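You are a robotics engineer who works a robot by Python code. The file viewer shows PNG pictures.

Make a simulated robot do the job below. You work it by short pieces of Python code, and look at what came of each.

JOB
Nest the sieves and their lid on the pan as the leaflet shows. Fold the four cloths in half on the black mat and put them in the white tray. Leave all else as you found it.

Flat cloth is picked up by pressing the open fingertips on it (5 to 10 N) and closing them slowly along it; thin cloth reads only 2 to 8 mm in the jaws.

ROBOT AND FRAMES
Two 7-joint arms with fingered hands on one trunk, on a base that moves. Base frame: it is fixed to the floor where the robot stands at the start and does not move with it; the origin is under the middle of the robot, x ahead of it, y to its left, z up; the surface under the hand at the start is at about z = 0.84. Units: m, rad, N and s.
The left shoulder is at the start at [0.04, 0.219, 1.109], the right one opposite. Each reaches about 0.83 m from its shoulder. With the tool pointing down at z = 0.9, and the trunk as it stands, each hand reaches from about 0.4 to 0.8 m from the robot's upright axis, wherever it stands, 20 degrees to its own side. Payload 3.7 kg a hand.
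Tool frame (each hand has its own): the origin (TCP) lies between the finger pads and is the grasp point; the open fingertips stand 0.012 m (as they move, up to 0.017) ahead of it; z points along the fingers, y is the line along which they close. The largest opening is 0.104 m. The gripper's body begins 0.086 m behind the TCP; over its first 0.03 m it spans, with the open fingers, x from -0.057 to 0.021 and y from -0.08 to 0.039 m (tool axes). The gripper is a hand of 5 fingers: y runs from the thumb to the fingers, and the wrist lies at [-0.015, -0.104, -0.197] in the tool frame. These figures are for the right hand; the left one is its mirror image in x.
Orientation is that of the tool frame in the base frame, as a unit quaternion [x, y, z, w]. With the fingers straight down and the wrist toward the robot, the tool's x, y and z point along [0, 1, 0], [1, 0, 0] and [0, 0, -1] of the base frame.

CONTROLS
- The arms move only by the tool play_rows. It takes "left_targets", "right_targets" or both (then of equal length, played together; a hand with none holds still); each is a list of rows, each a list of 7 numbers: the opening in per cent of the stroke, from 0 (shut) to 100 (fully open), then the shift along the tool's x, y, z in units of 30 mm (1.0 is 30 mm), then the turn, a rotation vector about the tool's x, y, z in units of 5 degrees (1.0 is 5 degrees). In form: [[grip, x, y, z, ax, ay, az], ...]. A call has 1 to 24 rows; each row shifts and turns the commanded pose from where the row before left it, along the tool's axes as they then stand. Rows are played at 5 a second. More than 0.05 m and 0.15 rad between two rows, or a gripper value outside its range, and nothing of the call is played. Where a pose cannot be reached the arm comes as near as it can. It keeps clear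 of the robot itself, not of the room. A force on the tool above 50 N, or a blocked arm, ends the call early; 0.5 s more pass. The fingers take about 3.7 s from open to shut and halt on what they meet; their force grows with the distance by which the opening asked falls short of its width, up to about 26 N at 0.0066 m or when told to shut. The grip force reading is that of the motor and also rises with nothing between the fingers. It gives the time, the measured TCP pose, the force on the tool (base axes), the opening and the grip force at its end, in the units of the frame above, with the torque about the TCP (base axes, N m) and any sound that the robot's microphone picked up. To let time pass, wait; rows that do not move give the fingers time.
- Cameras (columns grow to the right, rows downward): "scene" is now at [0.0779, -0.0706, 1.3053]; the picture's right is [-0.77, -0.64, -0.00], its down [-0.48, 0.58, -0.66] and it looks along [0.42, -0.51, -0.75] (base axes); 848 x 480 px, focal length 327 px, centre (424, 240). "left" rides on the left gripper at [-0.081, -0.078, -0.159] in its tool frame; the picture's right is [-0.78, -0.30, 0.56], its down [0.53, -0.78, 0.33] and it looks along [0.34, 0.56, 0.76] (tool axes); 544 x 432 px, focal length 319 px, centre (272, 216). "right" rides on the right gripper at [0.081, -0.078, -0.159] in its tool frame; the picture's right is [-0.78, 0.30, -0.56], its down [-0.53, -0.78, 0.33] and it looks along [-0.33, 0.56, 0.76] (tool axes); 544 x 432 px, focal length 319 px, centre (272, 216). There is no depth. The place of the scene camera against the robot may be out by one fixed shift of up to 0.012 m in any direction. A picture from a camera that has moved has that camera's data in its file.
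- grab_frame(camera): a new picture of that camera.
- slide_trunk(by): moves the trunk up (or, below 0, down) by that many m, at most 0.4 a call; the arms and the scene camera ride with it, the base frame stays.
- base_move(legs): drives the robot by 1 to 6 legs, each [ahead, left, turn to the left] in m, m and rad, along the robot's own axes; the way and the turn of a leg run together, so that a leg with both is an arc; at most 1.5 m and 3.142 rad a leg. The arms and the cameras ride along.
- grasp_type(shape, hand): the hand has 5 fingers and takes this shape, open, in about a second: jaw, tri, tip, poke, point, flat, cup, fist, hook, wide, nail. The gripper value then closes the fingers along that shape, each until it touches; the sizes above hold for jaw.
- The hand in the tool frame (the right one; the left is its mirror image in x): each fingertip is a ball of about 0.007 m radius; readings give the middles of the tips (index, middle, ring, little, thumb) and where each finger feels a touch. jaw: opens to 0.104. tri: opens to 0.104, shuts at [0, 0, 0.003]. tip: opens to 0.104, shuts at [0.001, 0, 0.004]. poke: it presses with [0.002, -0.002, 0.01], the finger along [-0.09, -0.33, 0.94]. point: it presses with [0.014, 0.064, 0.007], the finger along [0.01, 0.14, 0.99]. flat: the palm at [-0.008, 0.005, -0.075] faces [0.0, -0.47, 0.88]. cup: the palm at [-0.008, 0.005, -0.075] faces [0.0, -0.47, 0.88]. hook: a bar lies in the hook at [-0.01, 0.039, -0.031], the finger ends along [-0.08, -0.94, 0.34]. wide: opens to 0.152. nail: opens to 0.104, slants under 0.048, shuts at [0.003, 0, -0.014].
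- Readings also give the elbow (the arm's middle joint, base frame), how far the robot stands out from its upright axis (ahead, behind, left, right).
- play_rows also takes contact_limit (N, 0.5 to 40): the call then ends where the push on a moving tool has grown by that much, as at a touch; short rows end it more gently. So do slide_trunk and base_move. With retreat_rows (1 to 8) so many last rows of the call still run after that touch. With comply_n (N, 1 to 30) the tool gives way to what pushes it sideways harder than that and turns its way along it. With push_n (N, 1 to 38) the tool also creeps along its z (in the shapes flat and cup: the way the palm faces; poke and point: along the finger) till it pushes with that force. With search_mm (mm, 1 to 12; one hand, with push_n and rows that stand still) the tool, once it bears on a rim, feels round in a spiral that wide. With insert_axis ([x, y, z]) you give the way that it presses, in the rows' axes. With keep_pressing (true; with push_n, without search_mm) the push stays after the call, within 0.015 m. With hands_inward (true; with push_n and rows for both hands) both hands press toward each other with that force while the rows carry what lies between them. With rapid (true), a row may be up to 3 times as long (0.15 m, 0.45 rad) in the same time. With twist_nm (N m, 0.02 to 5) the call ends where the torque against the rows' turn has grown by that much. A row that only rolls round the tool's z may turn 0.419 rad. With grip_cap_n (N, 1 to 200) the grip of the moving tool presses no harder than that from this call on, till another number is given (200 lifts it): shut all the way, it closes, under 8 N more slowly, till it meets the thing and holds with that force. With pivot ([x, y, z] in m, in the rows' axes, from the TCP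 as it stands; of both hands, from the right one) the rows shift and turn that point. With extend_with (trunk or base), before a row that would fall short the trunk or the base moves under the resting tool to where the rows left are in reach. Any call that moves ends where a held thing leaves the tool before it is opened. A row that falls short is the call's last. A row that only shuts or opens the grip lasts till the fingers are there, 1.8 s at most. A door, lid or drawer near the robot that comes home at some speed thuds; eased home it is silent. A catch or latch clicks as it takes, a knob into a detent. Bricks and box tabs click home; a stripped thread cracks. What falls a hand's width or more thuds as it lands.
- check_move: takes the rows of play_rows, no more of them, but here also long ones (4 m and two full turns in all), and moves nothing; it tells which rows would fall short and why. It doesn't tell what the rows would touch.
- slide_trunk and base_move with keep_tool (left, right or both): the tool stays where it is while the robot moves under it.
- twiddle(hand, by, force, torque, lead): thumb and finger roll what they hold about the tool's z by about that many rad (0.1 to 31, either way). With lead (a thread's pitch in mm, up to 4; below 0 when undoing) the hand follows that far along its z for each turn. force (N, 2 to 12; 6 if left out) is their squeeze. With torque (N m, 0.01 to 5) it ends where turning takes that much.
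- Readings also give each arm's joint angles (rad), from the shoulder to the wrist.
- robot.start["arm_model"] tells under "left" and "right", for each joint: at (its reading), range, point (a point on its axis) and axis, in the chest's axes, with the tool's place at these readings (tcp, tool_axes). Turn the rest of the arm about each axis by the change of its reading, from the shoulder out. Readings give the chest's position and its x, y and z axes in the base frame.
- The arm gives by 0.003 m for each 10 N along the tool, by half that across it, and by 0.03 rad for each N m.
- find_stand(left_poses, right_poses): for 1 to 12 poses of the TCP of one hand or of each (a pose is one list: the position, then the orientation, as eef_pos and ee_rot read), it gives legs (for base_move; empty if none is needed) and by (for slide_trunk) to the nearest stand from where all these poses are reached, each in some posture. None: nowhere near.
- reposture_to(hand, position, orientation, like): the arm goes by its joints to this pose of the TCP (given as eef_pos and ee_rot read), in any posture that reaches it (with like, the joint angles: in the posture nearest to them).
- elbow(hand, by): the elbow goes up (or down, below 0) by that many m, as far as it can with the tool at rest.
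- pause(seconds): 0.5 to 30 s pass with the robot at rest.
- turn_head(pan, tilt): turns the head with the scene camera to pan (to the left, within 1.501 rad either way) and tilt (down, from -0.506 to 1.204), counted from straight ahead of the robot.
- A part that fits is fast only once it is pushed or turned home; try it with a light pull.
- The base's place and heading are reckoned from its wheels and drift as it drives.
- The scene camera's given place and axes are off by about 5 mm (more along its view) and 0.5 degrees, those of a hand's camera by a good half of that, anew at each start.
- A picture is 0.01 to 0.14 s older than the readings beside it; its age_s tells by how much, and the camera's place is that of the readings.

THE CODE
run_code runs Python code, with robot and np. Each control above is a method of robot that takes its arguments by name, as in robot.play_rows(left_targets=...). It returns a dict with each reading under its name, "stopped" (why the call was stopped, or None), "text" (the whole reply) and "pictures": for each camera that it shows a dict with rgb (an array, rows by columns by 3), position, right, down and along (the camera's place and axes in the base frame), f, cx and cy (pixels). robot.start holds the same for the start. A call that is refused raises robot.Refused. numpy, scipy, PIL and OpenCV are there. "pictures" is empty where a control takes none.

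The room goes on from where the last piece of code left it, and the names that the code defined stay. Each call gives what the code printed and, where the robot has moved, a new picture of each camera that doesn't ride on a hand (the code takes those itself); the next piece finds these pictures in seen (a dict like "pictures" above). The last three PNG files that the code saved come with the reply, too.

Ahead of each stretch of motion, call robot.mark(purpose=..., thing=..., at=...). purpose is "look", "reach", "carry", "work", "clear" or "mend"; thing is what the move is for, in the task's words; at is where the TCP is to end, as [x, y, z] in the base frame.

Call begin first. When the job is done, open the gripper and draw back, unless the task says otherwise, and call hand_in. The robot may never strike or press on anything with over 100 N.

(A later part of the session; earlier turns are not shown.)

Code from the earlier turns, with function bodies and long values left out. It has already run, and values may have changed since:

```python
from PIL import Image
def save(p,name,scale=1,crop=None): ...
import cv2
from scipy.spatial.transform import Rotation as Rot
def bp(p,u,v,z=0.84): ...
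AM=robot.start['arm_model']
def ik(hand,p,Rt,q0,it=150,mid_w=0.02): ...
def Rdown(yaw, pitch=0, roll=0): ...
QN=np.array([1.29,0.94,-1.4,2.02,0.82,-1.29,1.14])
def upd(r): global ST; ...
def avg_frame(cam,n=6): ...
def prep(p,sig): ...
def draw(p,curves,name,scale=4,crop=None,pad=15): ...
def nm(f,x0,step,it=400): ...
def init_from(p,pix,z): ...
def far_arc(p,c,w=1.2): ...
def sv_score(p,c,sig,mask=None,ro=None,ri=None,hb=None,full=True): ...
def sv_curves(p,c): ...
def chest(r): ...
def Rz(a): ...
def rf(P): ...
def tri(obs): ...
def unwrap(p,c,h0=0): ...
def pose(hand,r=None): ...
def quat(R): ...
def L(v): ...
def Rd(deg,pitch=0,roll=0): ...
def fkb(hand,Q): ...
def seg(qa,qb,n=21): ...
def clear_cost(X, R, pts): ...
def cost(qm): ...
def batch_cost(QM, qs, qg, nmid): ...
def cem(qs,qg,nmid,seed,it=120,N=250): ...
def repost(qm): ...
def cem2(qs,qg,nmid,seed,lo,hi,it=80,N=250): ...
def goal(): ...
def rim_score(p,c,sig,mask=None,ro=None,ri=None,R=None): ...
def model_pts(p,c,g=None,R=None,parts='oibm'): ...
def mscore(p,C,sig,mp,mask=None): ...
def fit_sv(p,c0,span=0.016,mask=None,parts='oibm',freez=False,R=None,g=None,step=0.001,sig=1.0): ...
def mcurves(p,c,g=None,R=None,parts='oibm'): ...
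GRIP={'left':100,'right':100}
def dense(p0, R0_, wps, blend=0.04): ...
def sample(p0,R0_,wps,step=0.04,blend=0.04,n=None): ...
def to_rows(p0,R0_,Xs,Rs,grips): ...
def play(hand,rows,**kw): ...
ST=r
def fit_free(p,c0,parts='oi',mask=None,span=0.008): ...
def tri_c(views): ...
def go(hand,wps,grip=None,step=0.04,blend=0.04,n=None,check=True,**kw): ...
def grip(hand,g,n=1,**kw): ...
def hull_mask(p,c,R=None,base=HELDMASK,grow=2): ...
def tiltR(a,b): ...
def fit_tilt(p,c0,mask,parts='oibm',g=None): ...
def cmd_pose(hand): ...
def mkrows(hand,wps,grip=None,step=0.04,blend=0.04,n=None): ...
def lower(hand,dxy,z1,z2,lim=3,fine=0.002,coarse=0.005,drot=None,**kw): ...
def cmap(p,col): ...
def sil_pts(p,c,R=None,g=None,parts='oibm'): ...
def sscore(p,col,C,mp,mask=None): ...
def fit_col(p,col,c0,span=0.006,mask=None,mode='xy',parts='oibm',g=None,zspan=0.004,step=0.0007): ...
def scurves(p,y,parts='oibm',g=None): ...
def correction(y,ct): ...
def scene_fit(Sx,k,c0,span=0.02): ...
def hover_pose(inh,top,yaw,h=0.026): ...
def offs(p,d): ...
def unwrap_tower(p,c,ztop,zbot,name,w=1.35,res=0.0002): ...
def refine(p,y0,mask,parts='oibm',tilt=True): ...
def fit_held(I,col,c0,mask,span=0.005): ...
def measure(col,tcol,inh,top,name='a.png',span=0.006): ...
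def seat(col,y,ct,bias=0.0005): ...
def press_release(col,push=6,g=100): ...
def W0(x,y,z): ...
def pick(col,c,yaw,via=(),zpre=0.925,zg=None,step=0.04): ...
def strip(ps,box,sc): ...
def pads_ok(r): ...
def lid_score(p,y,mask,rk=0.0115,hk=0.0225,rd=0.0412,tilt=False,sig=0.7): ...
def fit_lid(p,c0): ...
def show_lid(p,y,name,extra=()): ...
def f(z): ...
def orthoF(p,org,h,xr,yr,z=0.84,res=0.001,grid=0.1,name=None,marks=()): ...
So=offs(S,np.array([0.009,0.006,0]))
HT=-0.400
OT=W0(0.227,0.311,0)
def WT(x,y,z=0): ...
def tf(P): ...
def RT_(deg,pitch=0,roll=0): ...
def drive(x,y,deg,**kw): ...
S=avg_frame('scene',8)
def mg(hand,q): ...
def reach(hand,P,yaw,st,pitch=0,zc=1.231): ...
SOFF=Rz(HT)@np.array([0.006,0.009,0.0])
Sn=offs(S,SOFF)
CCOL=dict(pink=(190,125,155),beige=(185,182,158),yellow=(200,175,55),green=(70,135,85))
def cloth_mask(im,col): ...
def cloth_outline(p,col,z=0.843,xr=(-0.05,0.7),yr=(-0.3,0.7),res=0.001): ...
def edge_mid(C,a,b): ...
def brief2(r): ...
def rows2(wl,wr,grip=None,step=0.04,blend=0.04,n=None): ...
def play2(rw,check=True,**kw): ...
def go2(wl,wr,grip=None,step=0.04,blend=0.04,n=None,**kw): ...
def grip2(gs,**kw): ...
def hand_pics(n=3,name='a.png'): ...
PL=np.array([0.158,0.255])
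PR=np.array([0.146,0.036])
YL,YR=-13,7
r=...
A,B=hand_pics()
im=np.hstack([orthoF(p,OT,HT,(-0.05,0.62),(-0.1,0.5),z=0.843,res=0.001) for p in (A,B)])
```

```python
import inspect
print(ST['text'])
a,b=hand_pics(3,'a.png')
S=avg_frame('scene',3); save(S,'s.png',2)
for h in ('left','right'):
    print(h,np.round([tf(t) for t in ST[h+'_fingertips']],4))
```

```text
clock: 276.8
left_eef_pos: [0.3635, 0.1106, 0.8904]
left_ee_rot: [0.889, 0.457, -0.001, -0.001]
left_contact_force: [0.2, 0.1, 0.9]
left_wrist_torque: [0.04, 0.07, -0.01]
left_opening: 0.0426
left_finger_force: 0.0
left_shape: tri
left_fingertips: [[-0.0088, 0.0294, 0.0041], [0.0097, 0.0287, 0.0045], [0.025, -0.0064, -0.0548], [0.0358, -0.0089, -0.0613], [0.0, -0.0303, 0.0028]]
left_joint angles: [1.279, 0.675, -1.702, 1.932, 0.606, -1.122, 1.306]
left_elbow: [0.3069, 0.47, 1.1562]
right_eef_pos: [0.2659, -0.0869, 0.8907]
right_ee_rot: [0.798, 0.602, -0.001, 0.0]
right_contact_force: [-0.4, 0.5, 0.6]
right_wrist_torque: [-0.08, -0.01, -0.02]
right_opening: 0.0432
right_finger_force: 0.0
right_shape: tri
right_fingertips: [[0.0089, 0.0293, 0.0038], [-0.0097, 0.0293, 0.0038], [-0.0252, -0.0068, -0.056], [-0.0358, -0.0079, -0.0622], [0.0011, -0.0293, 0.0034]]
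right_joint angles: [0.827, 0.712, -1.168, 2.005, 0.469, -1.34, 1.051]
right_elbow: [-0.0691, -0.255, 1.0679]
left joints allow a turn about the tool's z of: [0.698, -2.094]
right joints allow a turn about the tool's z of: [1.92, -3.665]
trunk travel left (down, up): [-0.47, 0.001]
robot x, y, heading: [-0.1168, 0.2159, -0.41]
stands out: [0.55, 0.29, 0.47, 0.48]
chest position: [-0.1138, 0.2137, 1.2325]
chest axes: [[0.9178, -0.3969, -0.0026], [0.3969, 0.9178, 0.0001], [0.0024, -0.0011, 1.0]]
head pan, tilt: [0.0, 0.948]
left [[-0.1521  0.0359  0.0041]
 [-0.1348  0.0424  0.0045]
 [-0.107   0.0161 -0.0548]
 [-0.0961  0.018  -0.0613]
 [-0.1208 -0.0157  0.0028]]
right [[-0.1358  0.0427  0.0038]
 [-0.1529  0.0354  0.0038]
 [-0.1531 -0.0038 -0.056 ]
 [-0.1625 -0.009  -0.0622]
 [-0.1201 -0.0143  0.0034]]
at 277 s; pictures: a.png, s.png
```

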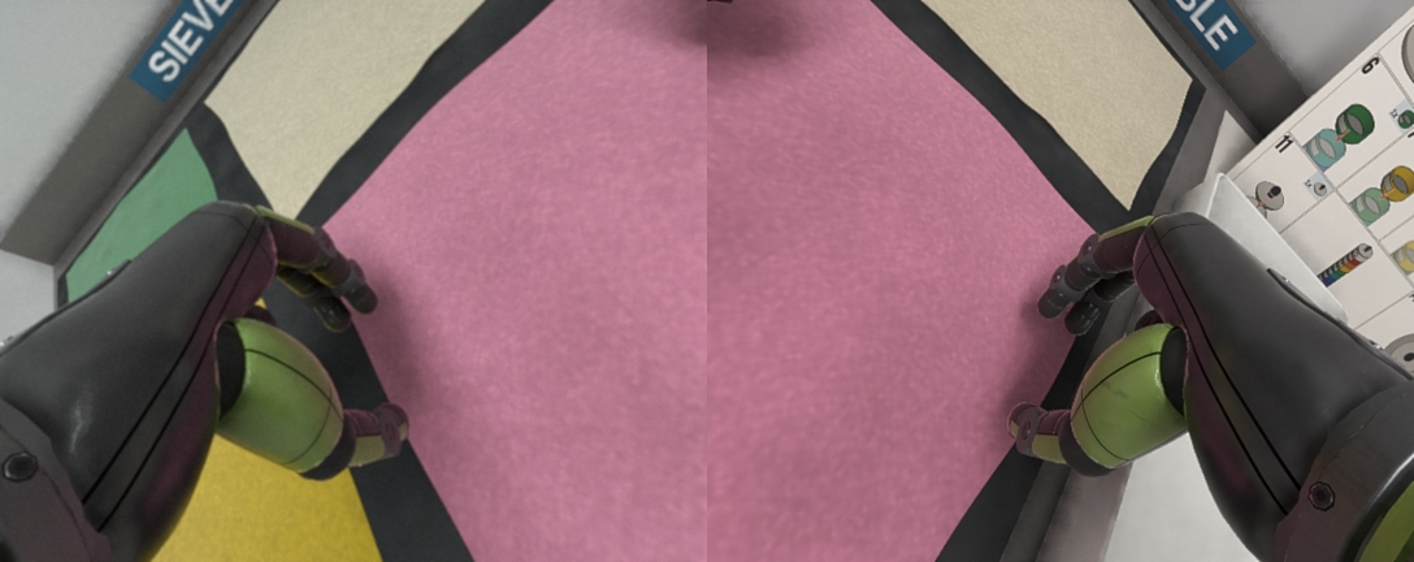

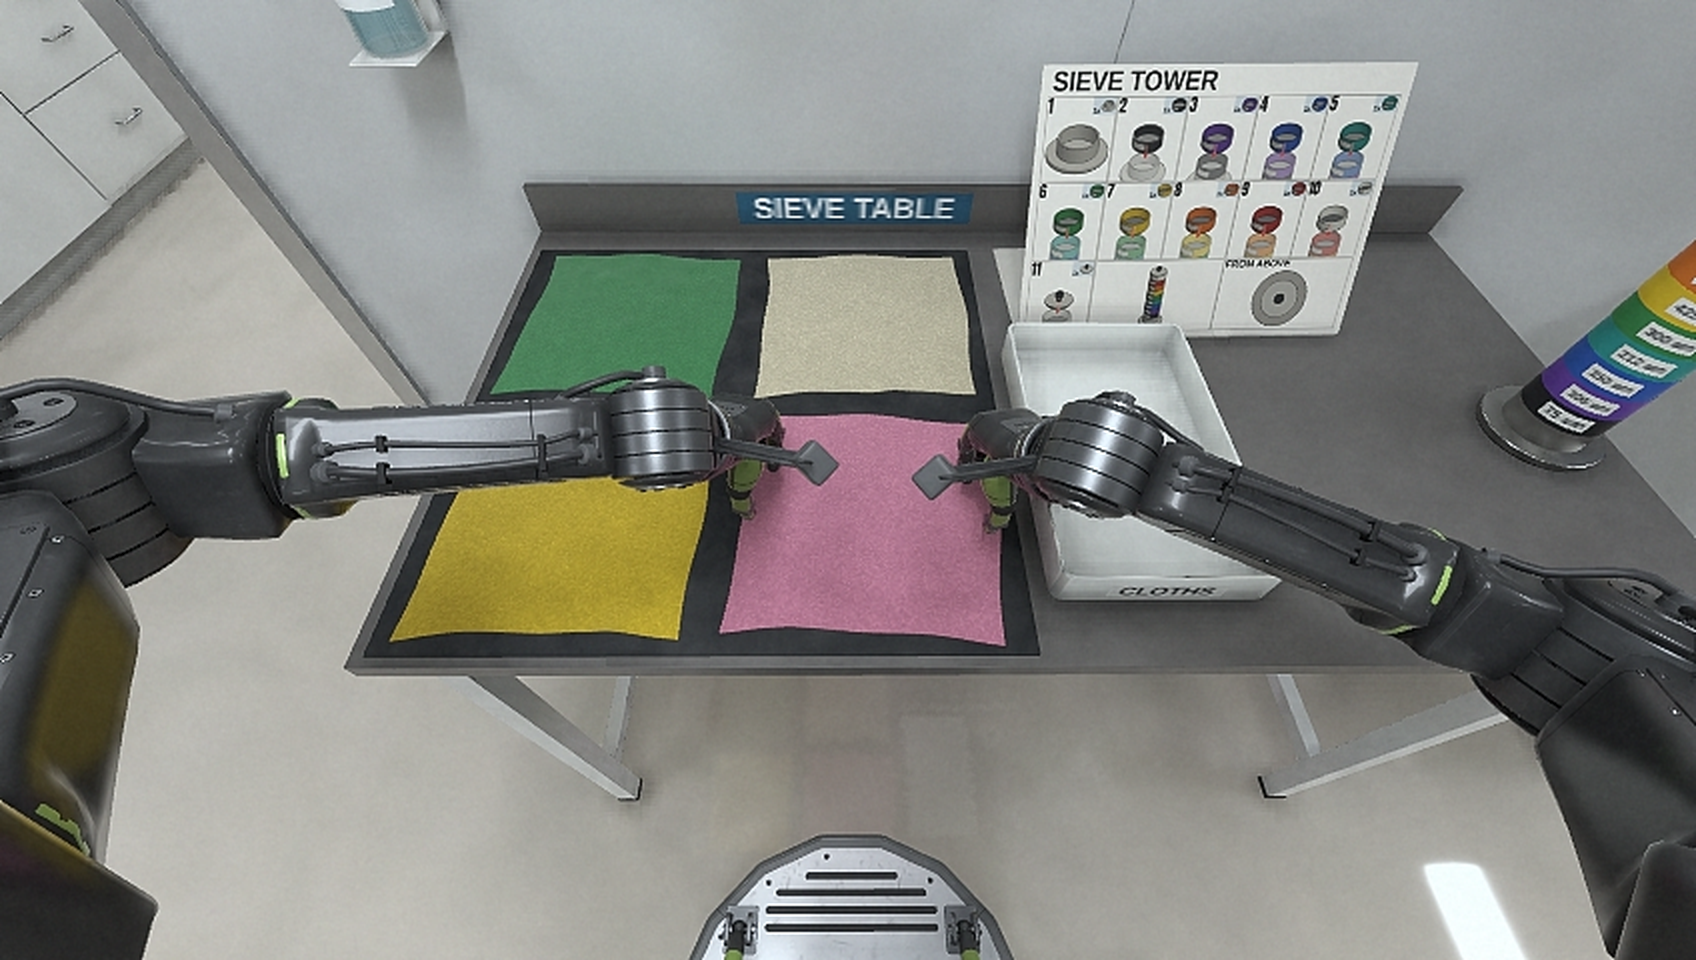

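```python
PL=np.array([0.157,0.248]); PR=np.array([0.144,0.036])
robot.mark(purpose='reach',thing='pink cloth',at=L(WT(*PR,0.855)))
r=go2([(WT(*PL,0.868),RT_(YL)),(WT(*PL,0.859),RT_(YL))],[(WT(*PR,0.868),RT_(YR)),(WT(*PR,0.859),RT_(YR))],n=4,blend=0.005,contact_limit=4,grip_cap_n=200)
r=grip2([42,42,42],push_n=7)
print(r['text'][:1500])
a,b=hand_pics(2,'a.png')
```

```text
t 278.6 stop None
   left T-pos [0.1572 0.2482 0.8589] F [0.4, 0.3, 0.8] open 0.0426 ff 0.0 touch None
   right T-pos [0.1446 0.0362 0.859 ] F [-0.3, 0.5, 0.4] open 0.0432 ff 0.2 touch None
t 279.6 stop None
   left T-pos [0.1578 0.2479 0.8548] F [-0.5, 0.0, 7.9] open 0.0441 ff 0.0 touch None
   right T-pos [0.1448 0.0363 0.8568] F [-0.5, 0.3, 7.8] open 0.0438 ff 0.0 touch None
clock: 279.6
left_eef_pos: [0.3592, 0.104, 0.8548]
left_ee_rot: [0.889, 0.457, -0.001, 0.001]
left_contact_force: [-0.5, 0.0, 7.9]
left_mean force: [0.07, 0.11, 3.89]
left_wrist_torque: [0.16, 0.19, 0.01]
left_opening: 0.0441
left_finger_force: 0.0
left_shape: tri
left_fingertips: [[-0.0086, 0.0288, 0.0044], [0.0097, 0.0287, 0.0045], [0.025, -0.0064, -0.0548], [0.0358, -0.0089, -0.0613], [0.0, -0.0303, 0.0028]]
left_joint angles: [1.199, 0.635, -1.714, 1.862, 0.52, -1.079, 1.332]
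left_elbow: [0.303, 0.4599, 1.133]
right_eef_pos: [0.2648, -0.0858, 0.8568]
right_ee_rot: [0.798, 0.602, 0.0, 0.001]
right_contact_force: [-0.5, 0.3, 7.8]
right_mean force: [-0.17, 0.24, 4.74]
right_wrist_torque: [-0.01, 0.12, -0.02]
right_opening: 0.0438
right_finger_force: 0.0
right_shape: tri
right_fingertips: [[0.0089, 0.0283, 0.0037], [-0.0097, 0.0293, 0.0038], [-0.0252, -0.0068, -0.056], [-0.0358, -0.0079, -0.0622], [0.0011, -0.0293, 0.0034]]
right_joint angles: [0.766, 0.696, -1.19, 1.943, 0.398, -1.265, 1.059]
right_elbow: [-0.075, -0.248, 1.054]
left joints allow a turn about the tool's z of: [0.698, -2.269]
right joints allow a turn about the tool's z of: [1.047, -3.665]
trunk travel left (down, up): [-0.47, 0.001]
robot x, y, heading: [-0.1168, 0.2159, -0.41]
stands out: [0.55, 0.29, 0.46, 0.48]
chest position: [-0.1156, 0.2144, 1.2325]
chest axes: [[0.9178, -0.397, -0.001], [0.397, 0.9178, 0.0002], [0.0008, -0.0006, 1.0]]
head pan, tilt: [0.0, 0.948]
at 280 s; pictures: scene, a.png
```

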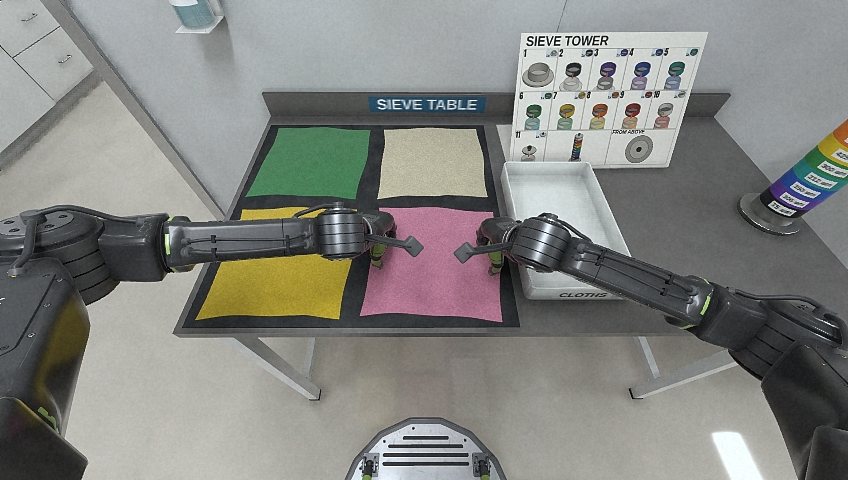

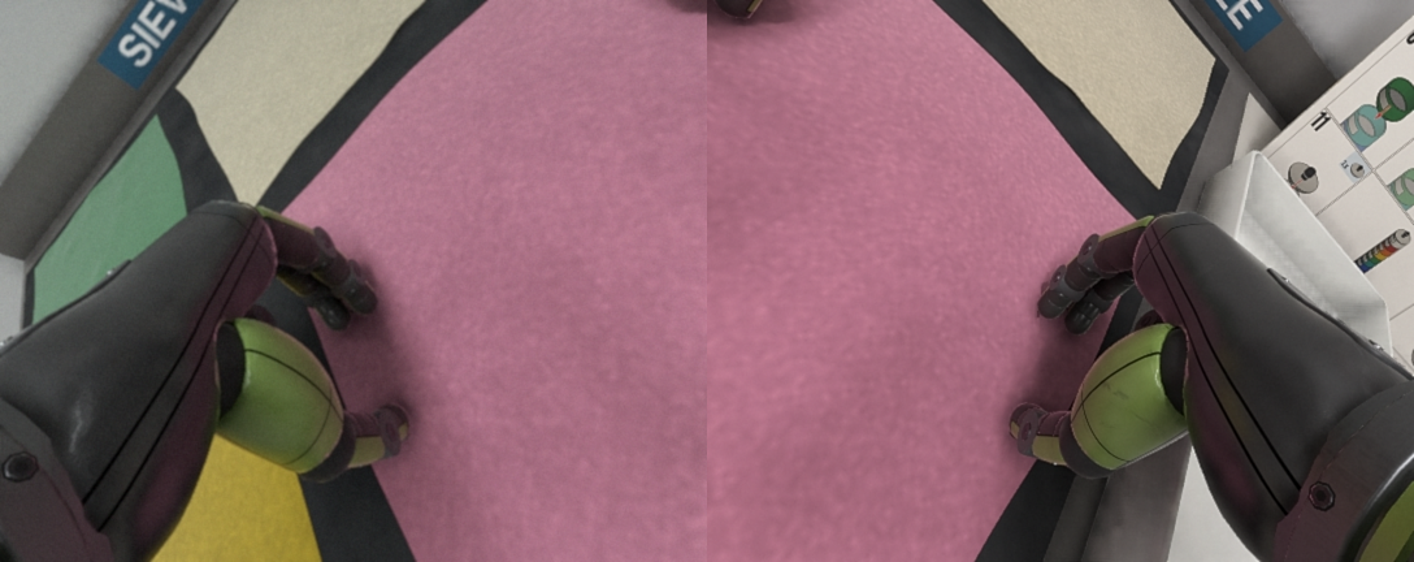

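```python
def share(h,tq0,f0):
    p,R=pose(h); F=np.array(ST[h+'_contact_force'])-f0; tq=np.array(ST[h+'_wrist_torque'])-tq0
    tq=tq-np.cross(R[:,2]*0.011,F); r=np.array([-tq[1],tq[0],0])/max(F[2],0.5)
    return round(F[2],1),(R.T@r).round(4)[:2]
Z0=dict(left=(np.array([0.04,0.07,-0.01]),np.array([0.3,0.2,0.85])),right=(np.array([-0.08,-0.01,-0.02]),np.array([-0.35,0.5,0.5])))
print([share(h,*Z0[h]) for h in Z0])
robot.mark(purpose='work',thing='pink cloth',at=L(WT(*PR,0.856)))
rw=[[42,0,0,0,0.12,0,0],[40,0,0,0,0.1,0,0],[37,0,0,0,0,0,0],[34,0,0,0,0,0,0]]
r=play2(dict(left=rw,right=[list(a) for a in rw]),check=False,push_n=7)
print([share(h,*Z0[h]) for h in Z0])
a,b=hand_pics(2,'a.png')
```

```text
[(np.float64(7.0), array([ 0.0049, -0.0229])), (np.float64(7.3), array([ 0.0047, -0.0196]))]
t 280.9 stop stopped in row 4 (left hand): the held thing left the tool; the commanded pose is now the measured one
   left T-pos [0.1588 0.2473 0.8555] F [-0.2, 0.3, 4.5] open 0.0331 ff 0.1 touch None
   right T-pos [0.1457 0.0368 0.8558] F [-0.4, 0.4, 0.3] open 0.0183 ff 13.5 touch None
[(np.float64(3.6), array([-0.0001,  0.019 ])), (np.float64(-0.2), array([ 0.0217, -0.0051]))]
at 282 s; pictures: scene, a.png
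```

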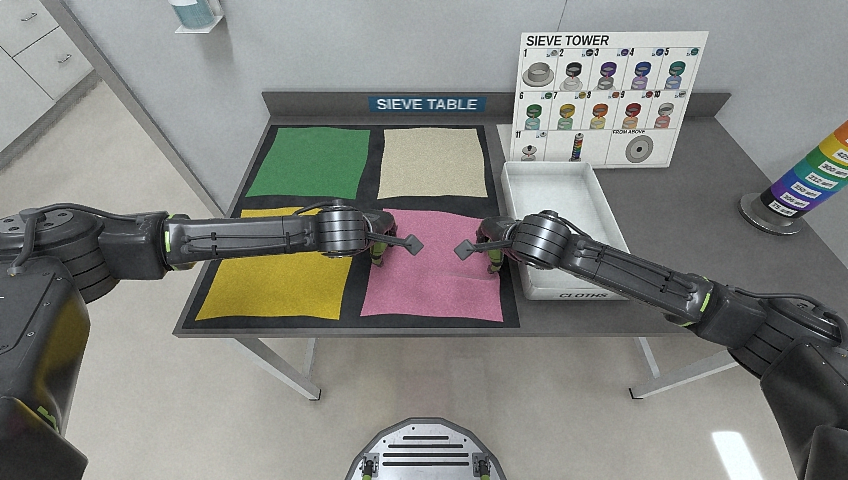

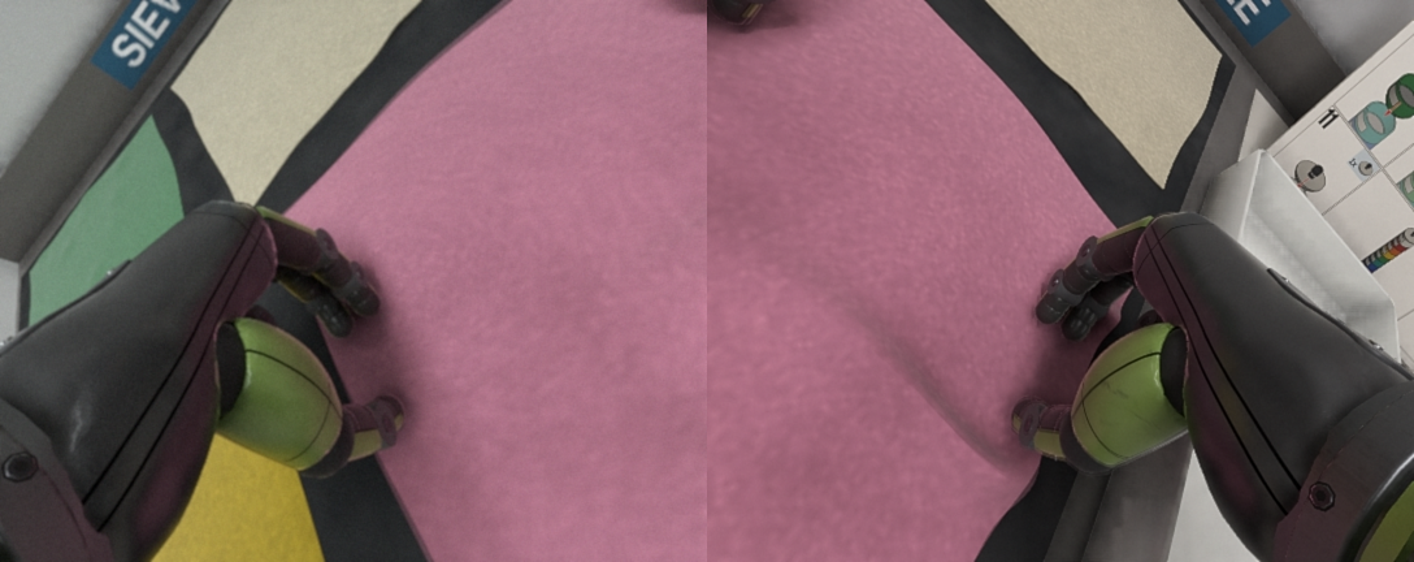

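```python
print(ST['text'])
S=avg_frame('scene',3); save(S,'s.png',4,(330,170,560,340))
a,b=hand_pics(3,'a.png')
Image.fromarray(np.hstack([a['rgb'][170:420,180:400],b['rgb'][170:420,150:370]])).resize((1540,875),Image.BICUBIC).save('b.png')
```

```text
clock: 280.9
left_eef_pos: [0.3599, 0.1031, 0.8555]
left_ee_rot: [0.891, 0.453, -0.004, -0.004]
left_contact_force: [-0.2, 0.3, 4.5]
left_mean force: [0.46, -0.79, 4.36]
left_wrist_torque: [0.0, 0.02, -0.02]
left_opening: 0.0331
left_finger_force: 0.1
left_shape: tri
left_fingertips: [[-0.0086, 0.0256, 0.0048], [0.008, 0.0235, 0.0037], [0.0246, -0.007, -0.056], [0.0358, -0.0089, -0.0613], [0.0002, -0.0252, 0.0032]]
left_joint angles: [1.206, 0.634, -1.712, 1.857, 0.541, -1.077, 1.312]
left_elbow: [0.304, 0.459, 1.1349]
right_eef_pos: [0.2659, -0.0857, 0.8558]
right_ee_rot: [0.798, 0.602, -0.002, -0.008]
right_contact_force: [-0.4, 0.4, 0.3]
right_mean force: [0.65, 0.85, 5.78]
right_wrist_torque: [-0.07, -0.01, -0.03]
right_opening: 0.0183
right_finger_force: 13.5
right_shape: tri
right_fingertips: [[0.009, 0.0108, 0.0021], [-0.0096, 0.0119, 0.0008], [-0.0234, -0.0074, -0.0631], [-0.0362, -0.007, -0.0678], [0.0016, -0.0041, -0.0023]]
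right_joint angles: [0.771, 0.693, -1.185, 1.932, 0.426, -1.265, 1.049]
right_elbow: [-0.0731, -0.248, 1.0549]
left joints allow a turn about the tool's z of: [0.698, -2.269]
right joints allow a turn about the tool's z of: [1.047, -3.665]
trunk travel left (down, up): [-0.47, 0.001]
robot x, y, heading: [-0.1168, 0.2159, -0.41]
stands out: [0.55, 0.29, 0.46, 0.48]
chest position: [-0.1142, 0.2137, 1.2324]
chest axes: [[0.9178, -0.3969, -0.0023], [0.3969, 0.9178, 0.0002], [0.002, -0.001, 1.0]]
head pan, tilt: [0.0, 0.948]
stopped in row 4 (left hand): the held thing left the tool; the commanded pose is now the measured one
at 282 s; pictures: s.png, a.png, b.png
```

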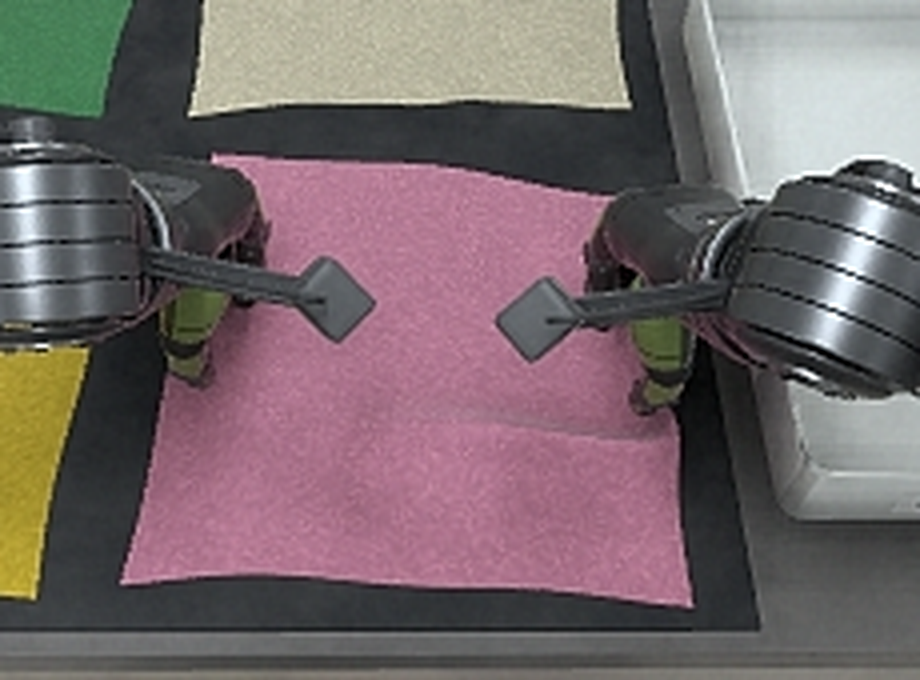

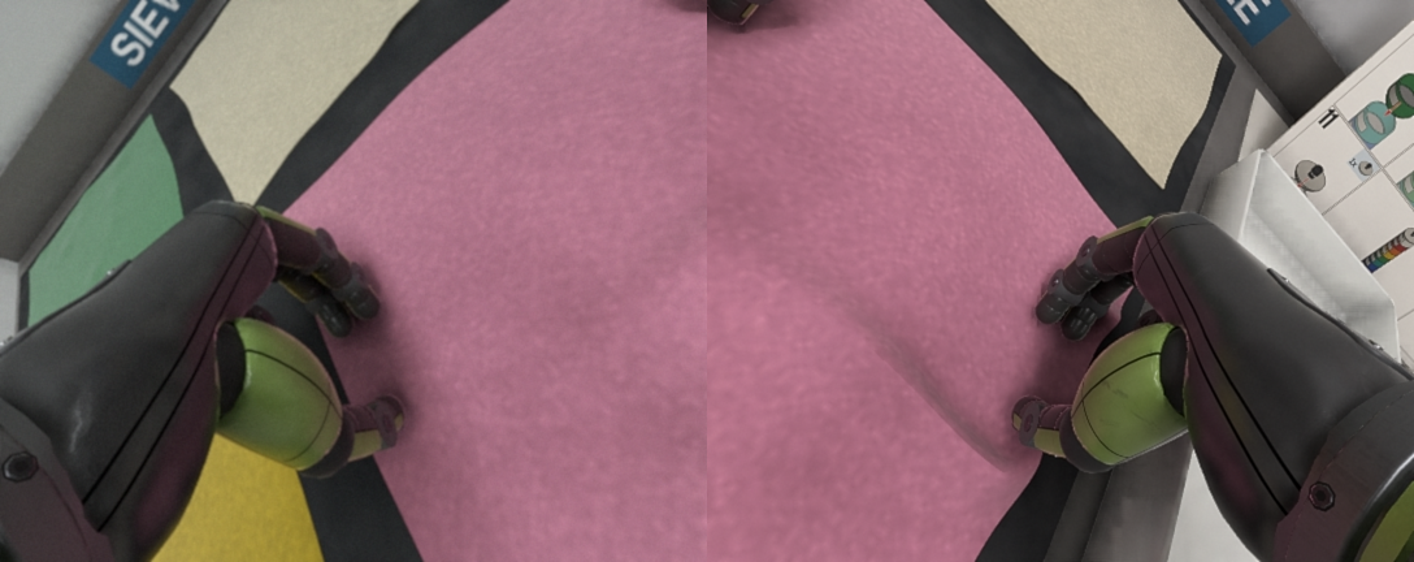

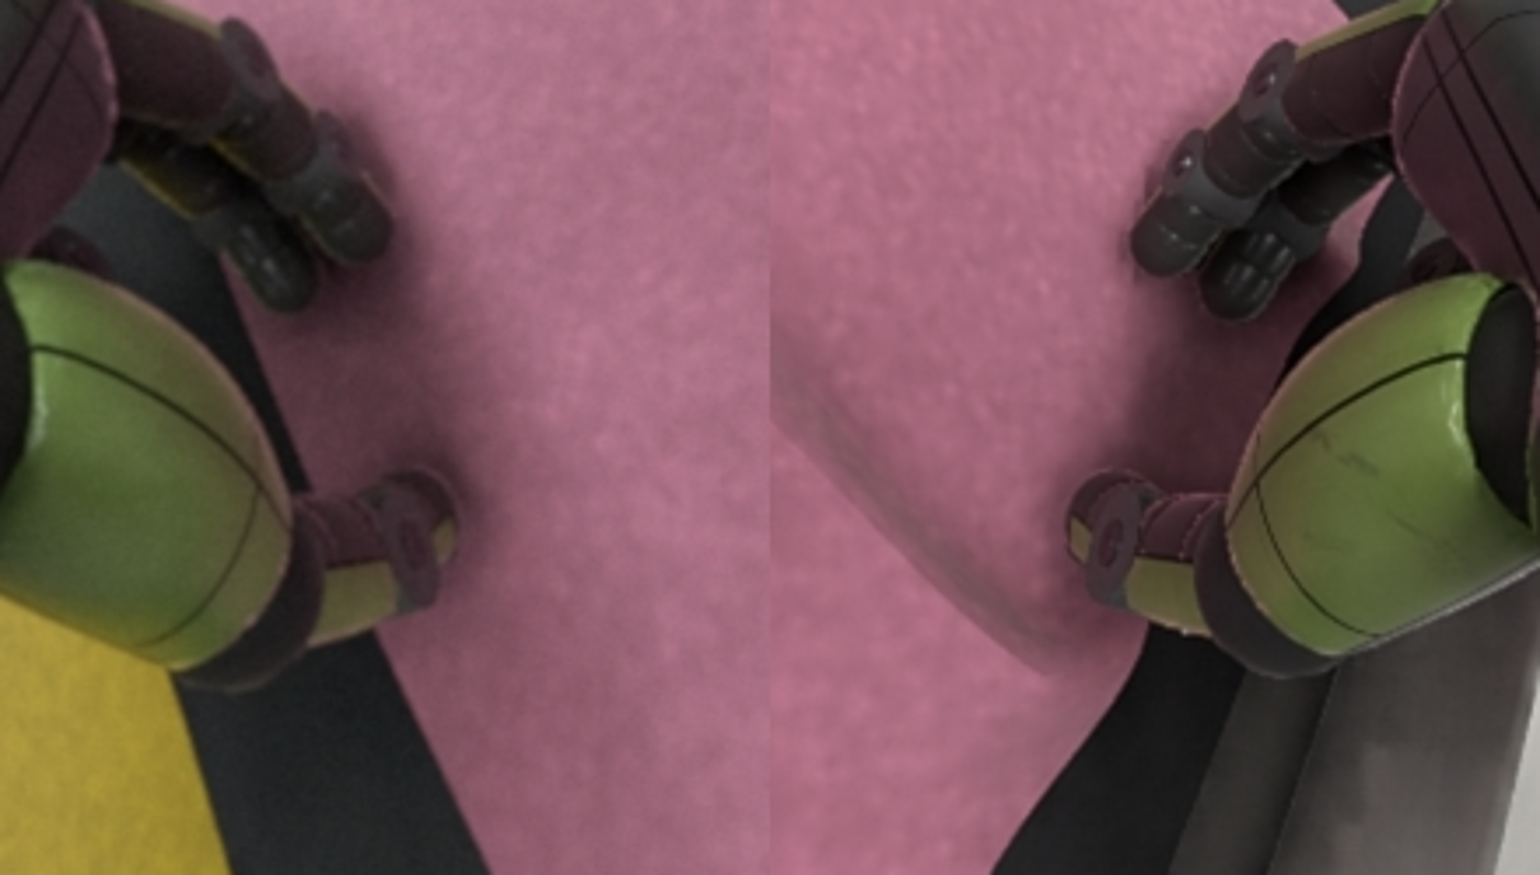

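```python
r=upd(robot.pause(seconds=0.5)); brief2(r); print(r['left_fingertips'],r['right_fingertips'])
print([share(h,*Z0[h]) for h in Z0])
a,b=hand_pics(3,'a.png')
S=avg_frame('scene',3)
ims=[orthoF(p,OT,HT,(-0.03,0.35),(-0.05,0.33),z=0.844,res=0.0007,grid=0.05) for p in (a,offs(S,SOFF),b)]
Image.fromarray(np.hstack(ims)).save('o.png')
```

```text
t 282.7 stop None
   left T-pos [0.1587 0.2474 0.8551] F [0.3, -0.4, 4.5] open 0.036 ff 0.1 touch None
   right T-pos [0.1463 0.0373 0.8575] F [-0.5, 0.5, 3.7] open 0.0348 ff 0.0 touch None
[[-0.0082, 0.0252, 0.0042], [0.008, 0.0235, 0.0037], [0.0252, -0.0075, -0.0556], [0.0358, -0.0089, -0.0613], [0.0, -0.0256, 0.0029]] [[0.009, 0.0242, 0.0039], [-0.0089, 0.0252, 0.0038], [-0.0254, -0.0081, -0.0557], [-0.036, -0.0076, -0.0615], [0.0, -0.0256, 0.0034]]
[(np.float64(3.6), array([-0.0146,  0.0142])), (np.float64(3.2), array([0.0146, 0.029 ]))]
at 283 s; pictures: scene, a.png, o.png
```

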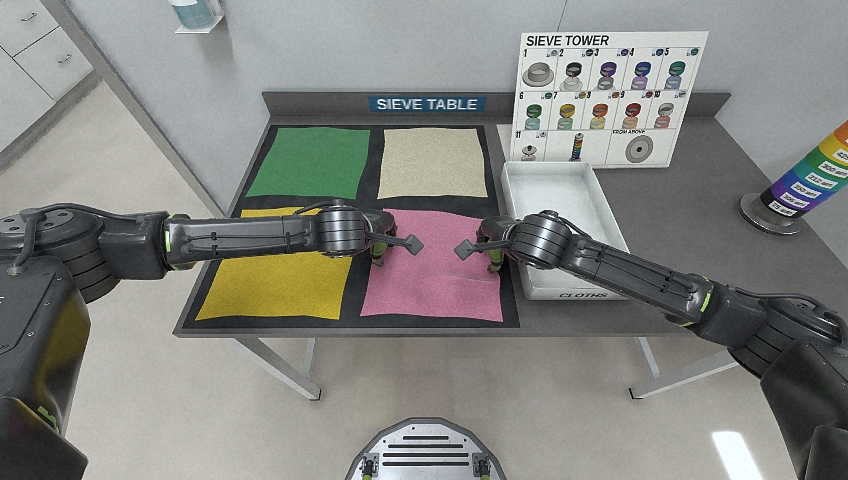

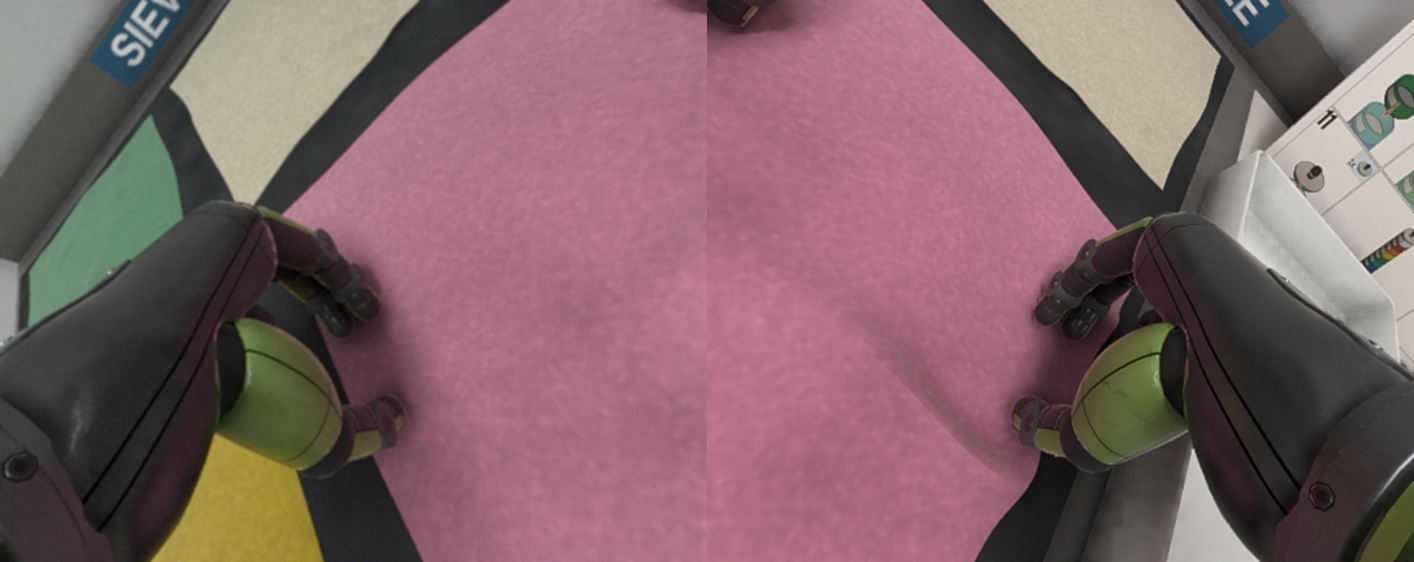

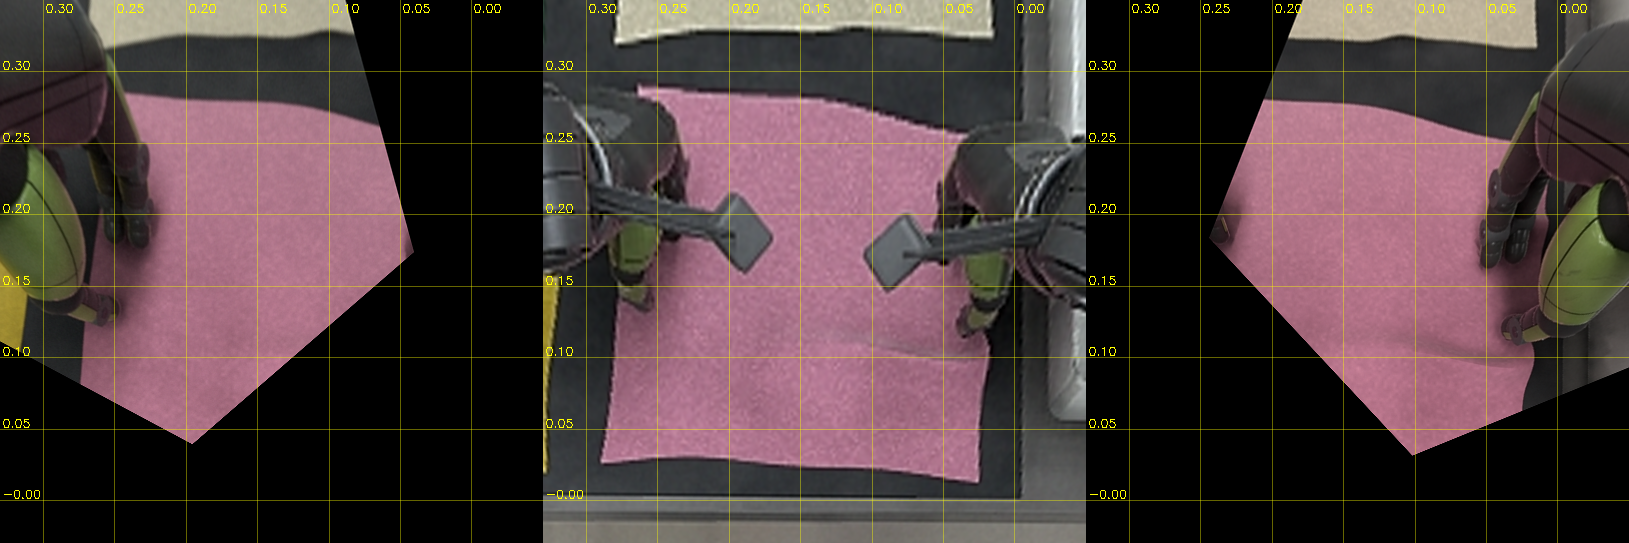

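```python
def RTt(yaw,tilt=0.55): return RT_(yaw)@Rot.from_rotvec([np.radians(tilt),0,0]).as_matrix()
robot.mark(purpose='mend',thing='pink cloth',at=L(WT(0.169,0.037,0.857)))
p,R=cmd_pose('right'); print(tf(p))
d=R.T@(Rz(HT)@np.array([0.023,-0.001,0]))/0.03/4; d[2]=0
r=upd(robot.play_rows(right_targets=[[34]+list(d)+[0,0,0]]*4,push_n=5)); GRIP['right']=34; brief2(r)
a,b=hand_pics(2,'a.png'); S=avg_frame('scene',2)
ims=[orthoF(p,OT,HT,(-0.03,0.35),(-0.05,0.33),z=0.844,res=0.0007,grid=0.05) for p in (a,offs(S,SOFF),b)]
Image.fromarray(np.hstack(ims)).save('o.png')
```

```text
[0.14528718 0.03703834 0.85548758]
t 284.1 stop None
   left T-pos [0.1587 0.2476 0.8551] F [0.5, -0.2, 3.4] open 0.0368 ff 0.1 touch None
   right T-pos [0.169  0.0369 0.8571] F [-1.5, 0.9, 5.0] open 0.0354 ff 0.1 touch None
at 284 s; pictures: scene, a.png, o.png
```

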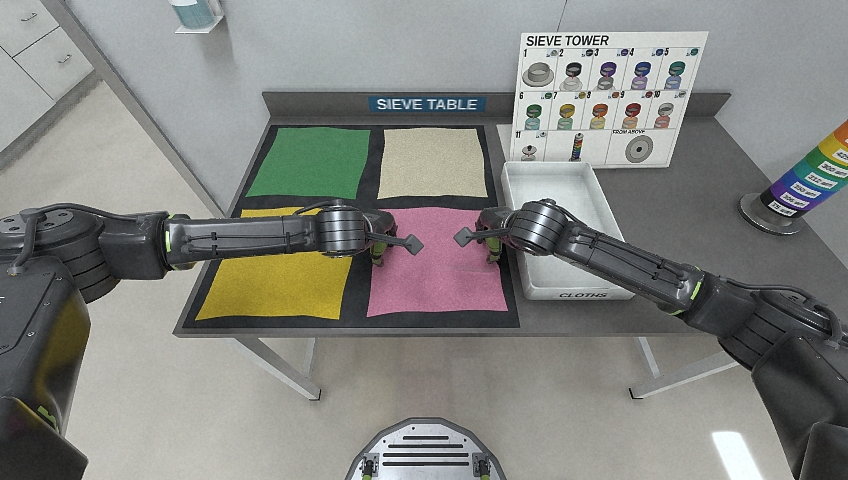

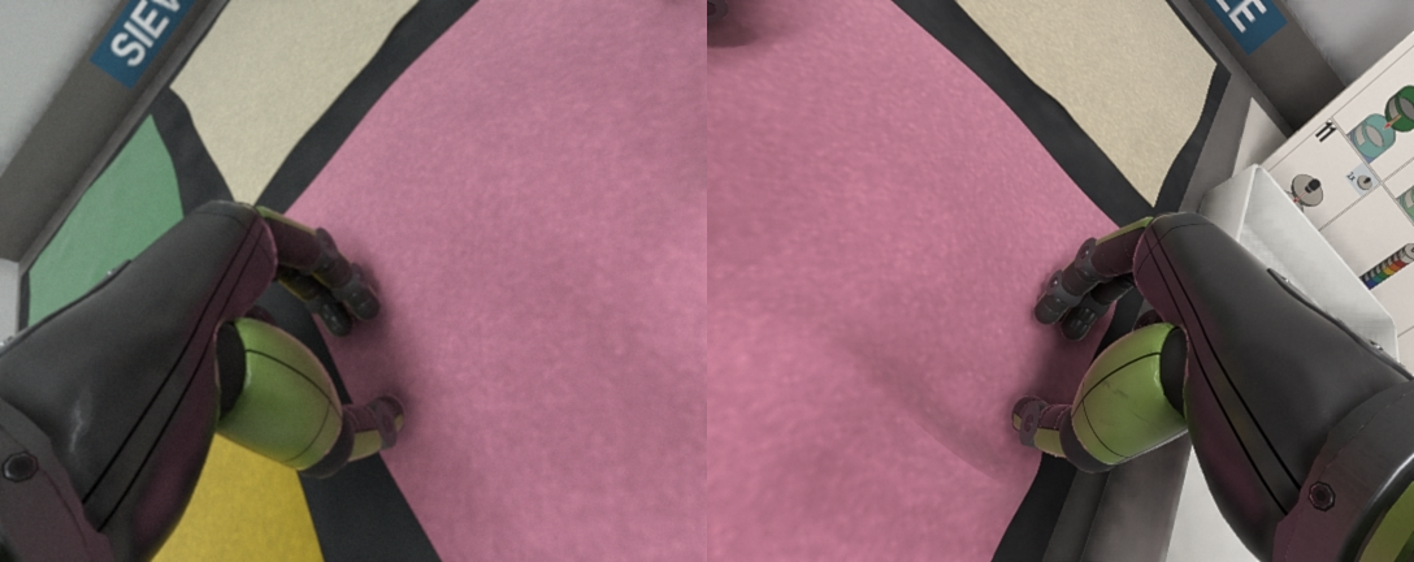

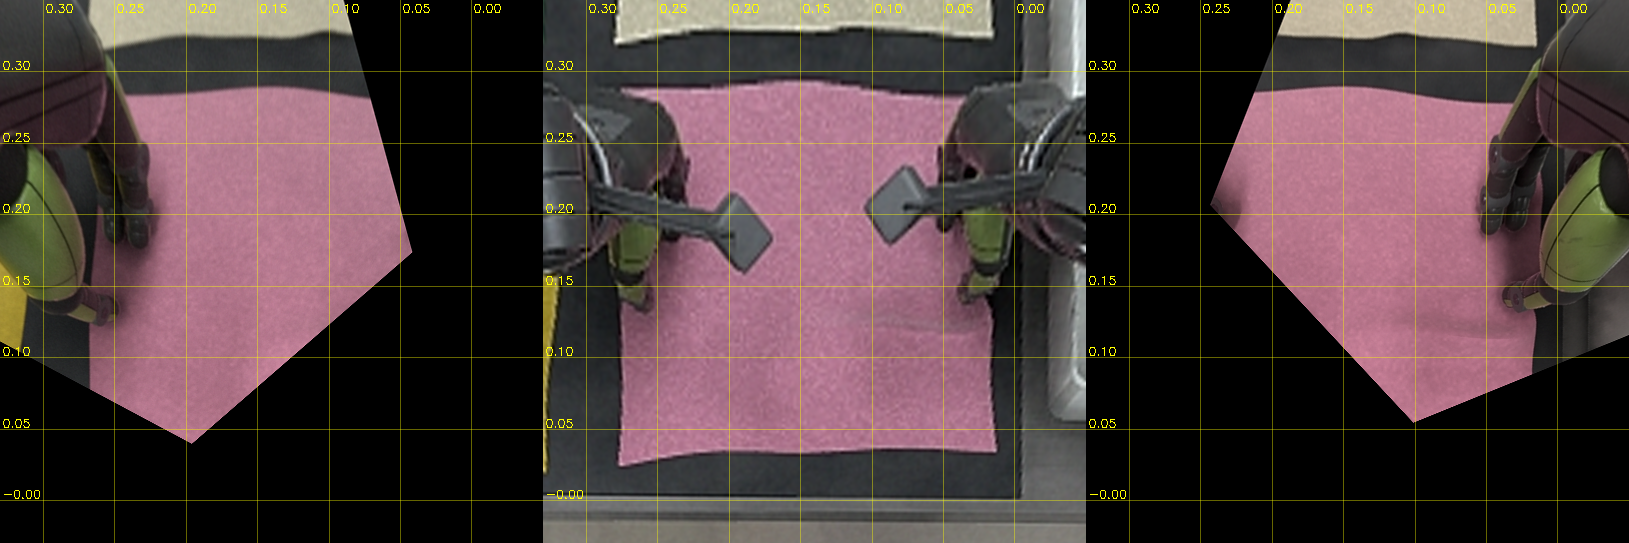

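```python
PL=np.array([0.153,0.247]); PR=np.array([0.147,0.037]); YL,YR=-10,10
robot.mark(purpose='reach',thing='pink cloth',at=L(WT(*PR,0.856)))
r=go2([(WT(0.158,0.247,0.866),RTt(-12)),(WT(*PL,0.867),RTt(YL)),(WT(*PL,0.857),RTt(YL))],
      [(WT(0.169,0.037,0.876),RTt(8)),(WT(*PR,0.877),RTt(YR)),(WT(*PR,0.859),RTt(YR))],grip=38,n=7,blend=0.008)
r=grip2([38,38,38],push_n=8)
print([share(h,*Z0[h]) for h in Z0])
a,b=hand_pics(2,'a.png'); S=avg_frame('scene',2)
ims=[orthoF(p,OT,HT,(-0.03,0.35),(-0.05,0.33),z=0.844,res=0.0007,grid=0.05) for p in (a,offs(S,SOFF),b)]
Image.fromarray(np.hstack(ims)).save('o.png')
```

```text
t 286.3 stop None
   left T-pos [0.1532 0.2473 0.8576] F [0.3, 0.1, 0.8] open 0.04 ff 0.1 touch None
   right T-pos [0.1468 0.0366 0.8594] F [-0.5, 0.6, 0.5] open 0.0389 ff 0.1 touch None
t 287.2 stop None
   left T-pos [0.1537 0.2473 0.8549] F [0.0, -0.4, 6.8] open 0.0403 ff 0.1 touch None
   right T-pos [0.1474 0.0375 0.8569] F [-1.3, 0.6, 9.4] open 0.0397 ff 0.0 touch None
[(np.float64(6.0), array([-0.0069,  0.0152])), (np.float64(8.9), array([ 0.0011, -0.0048]))]
at 287 s; pictures: scene, a.png, o.png
```

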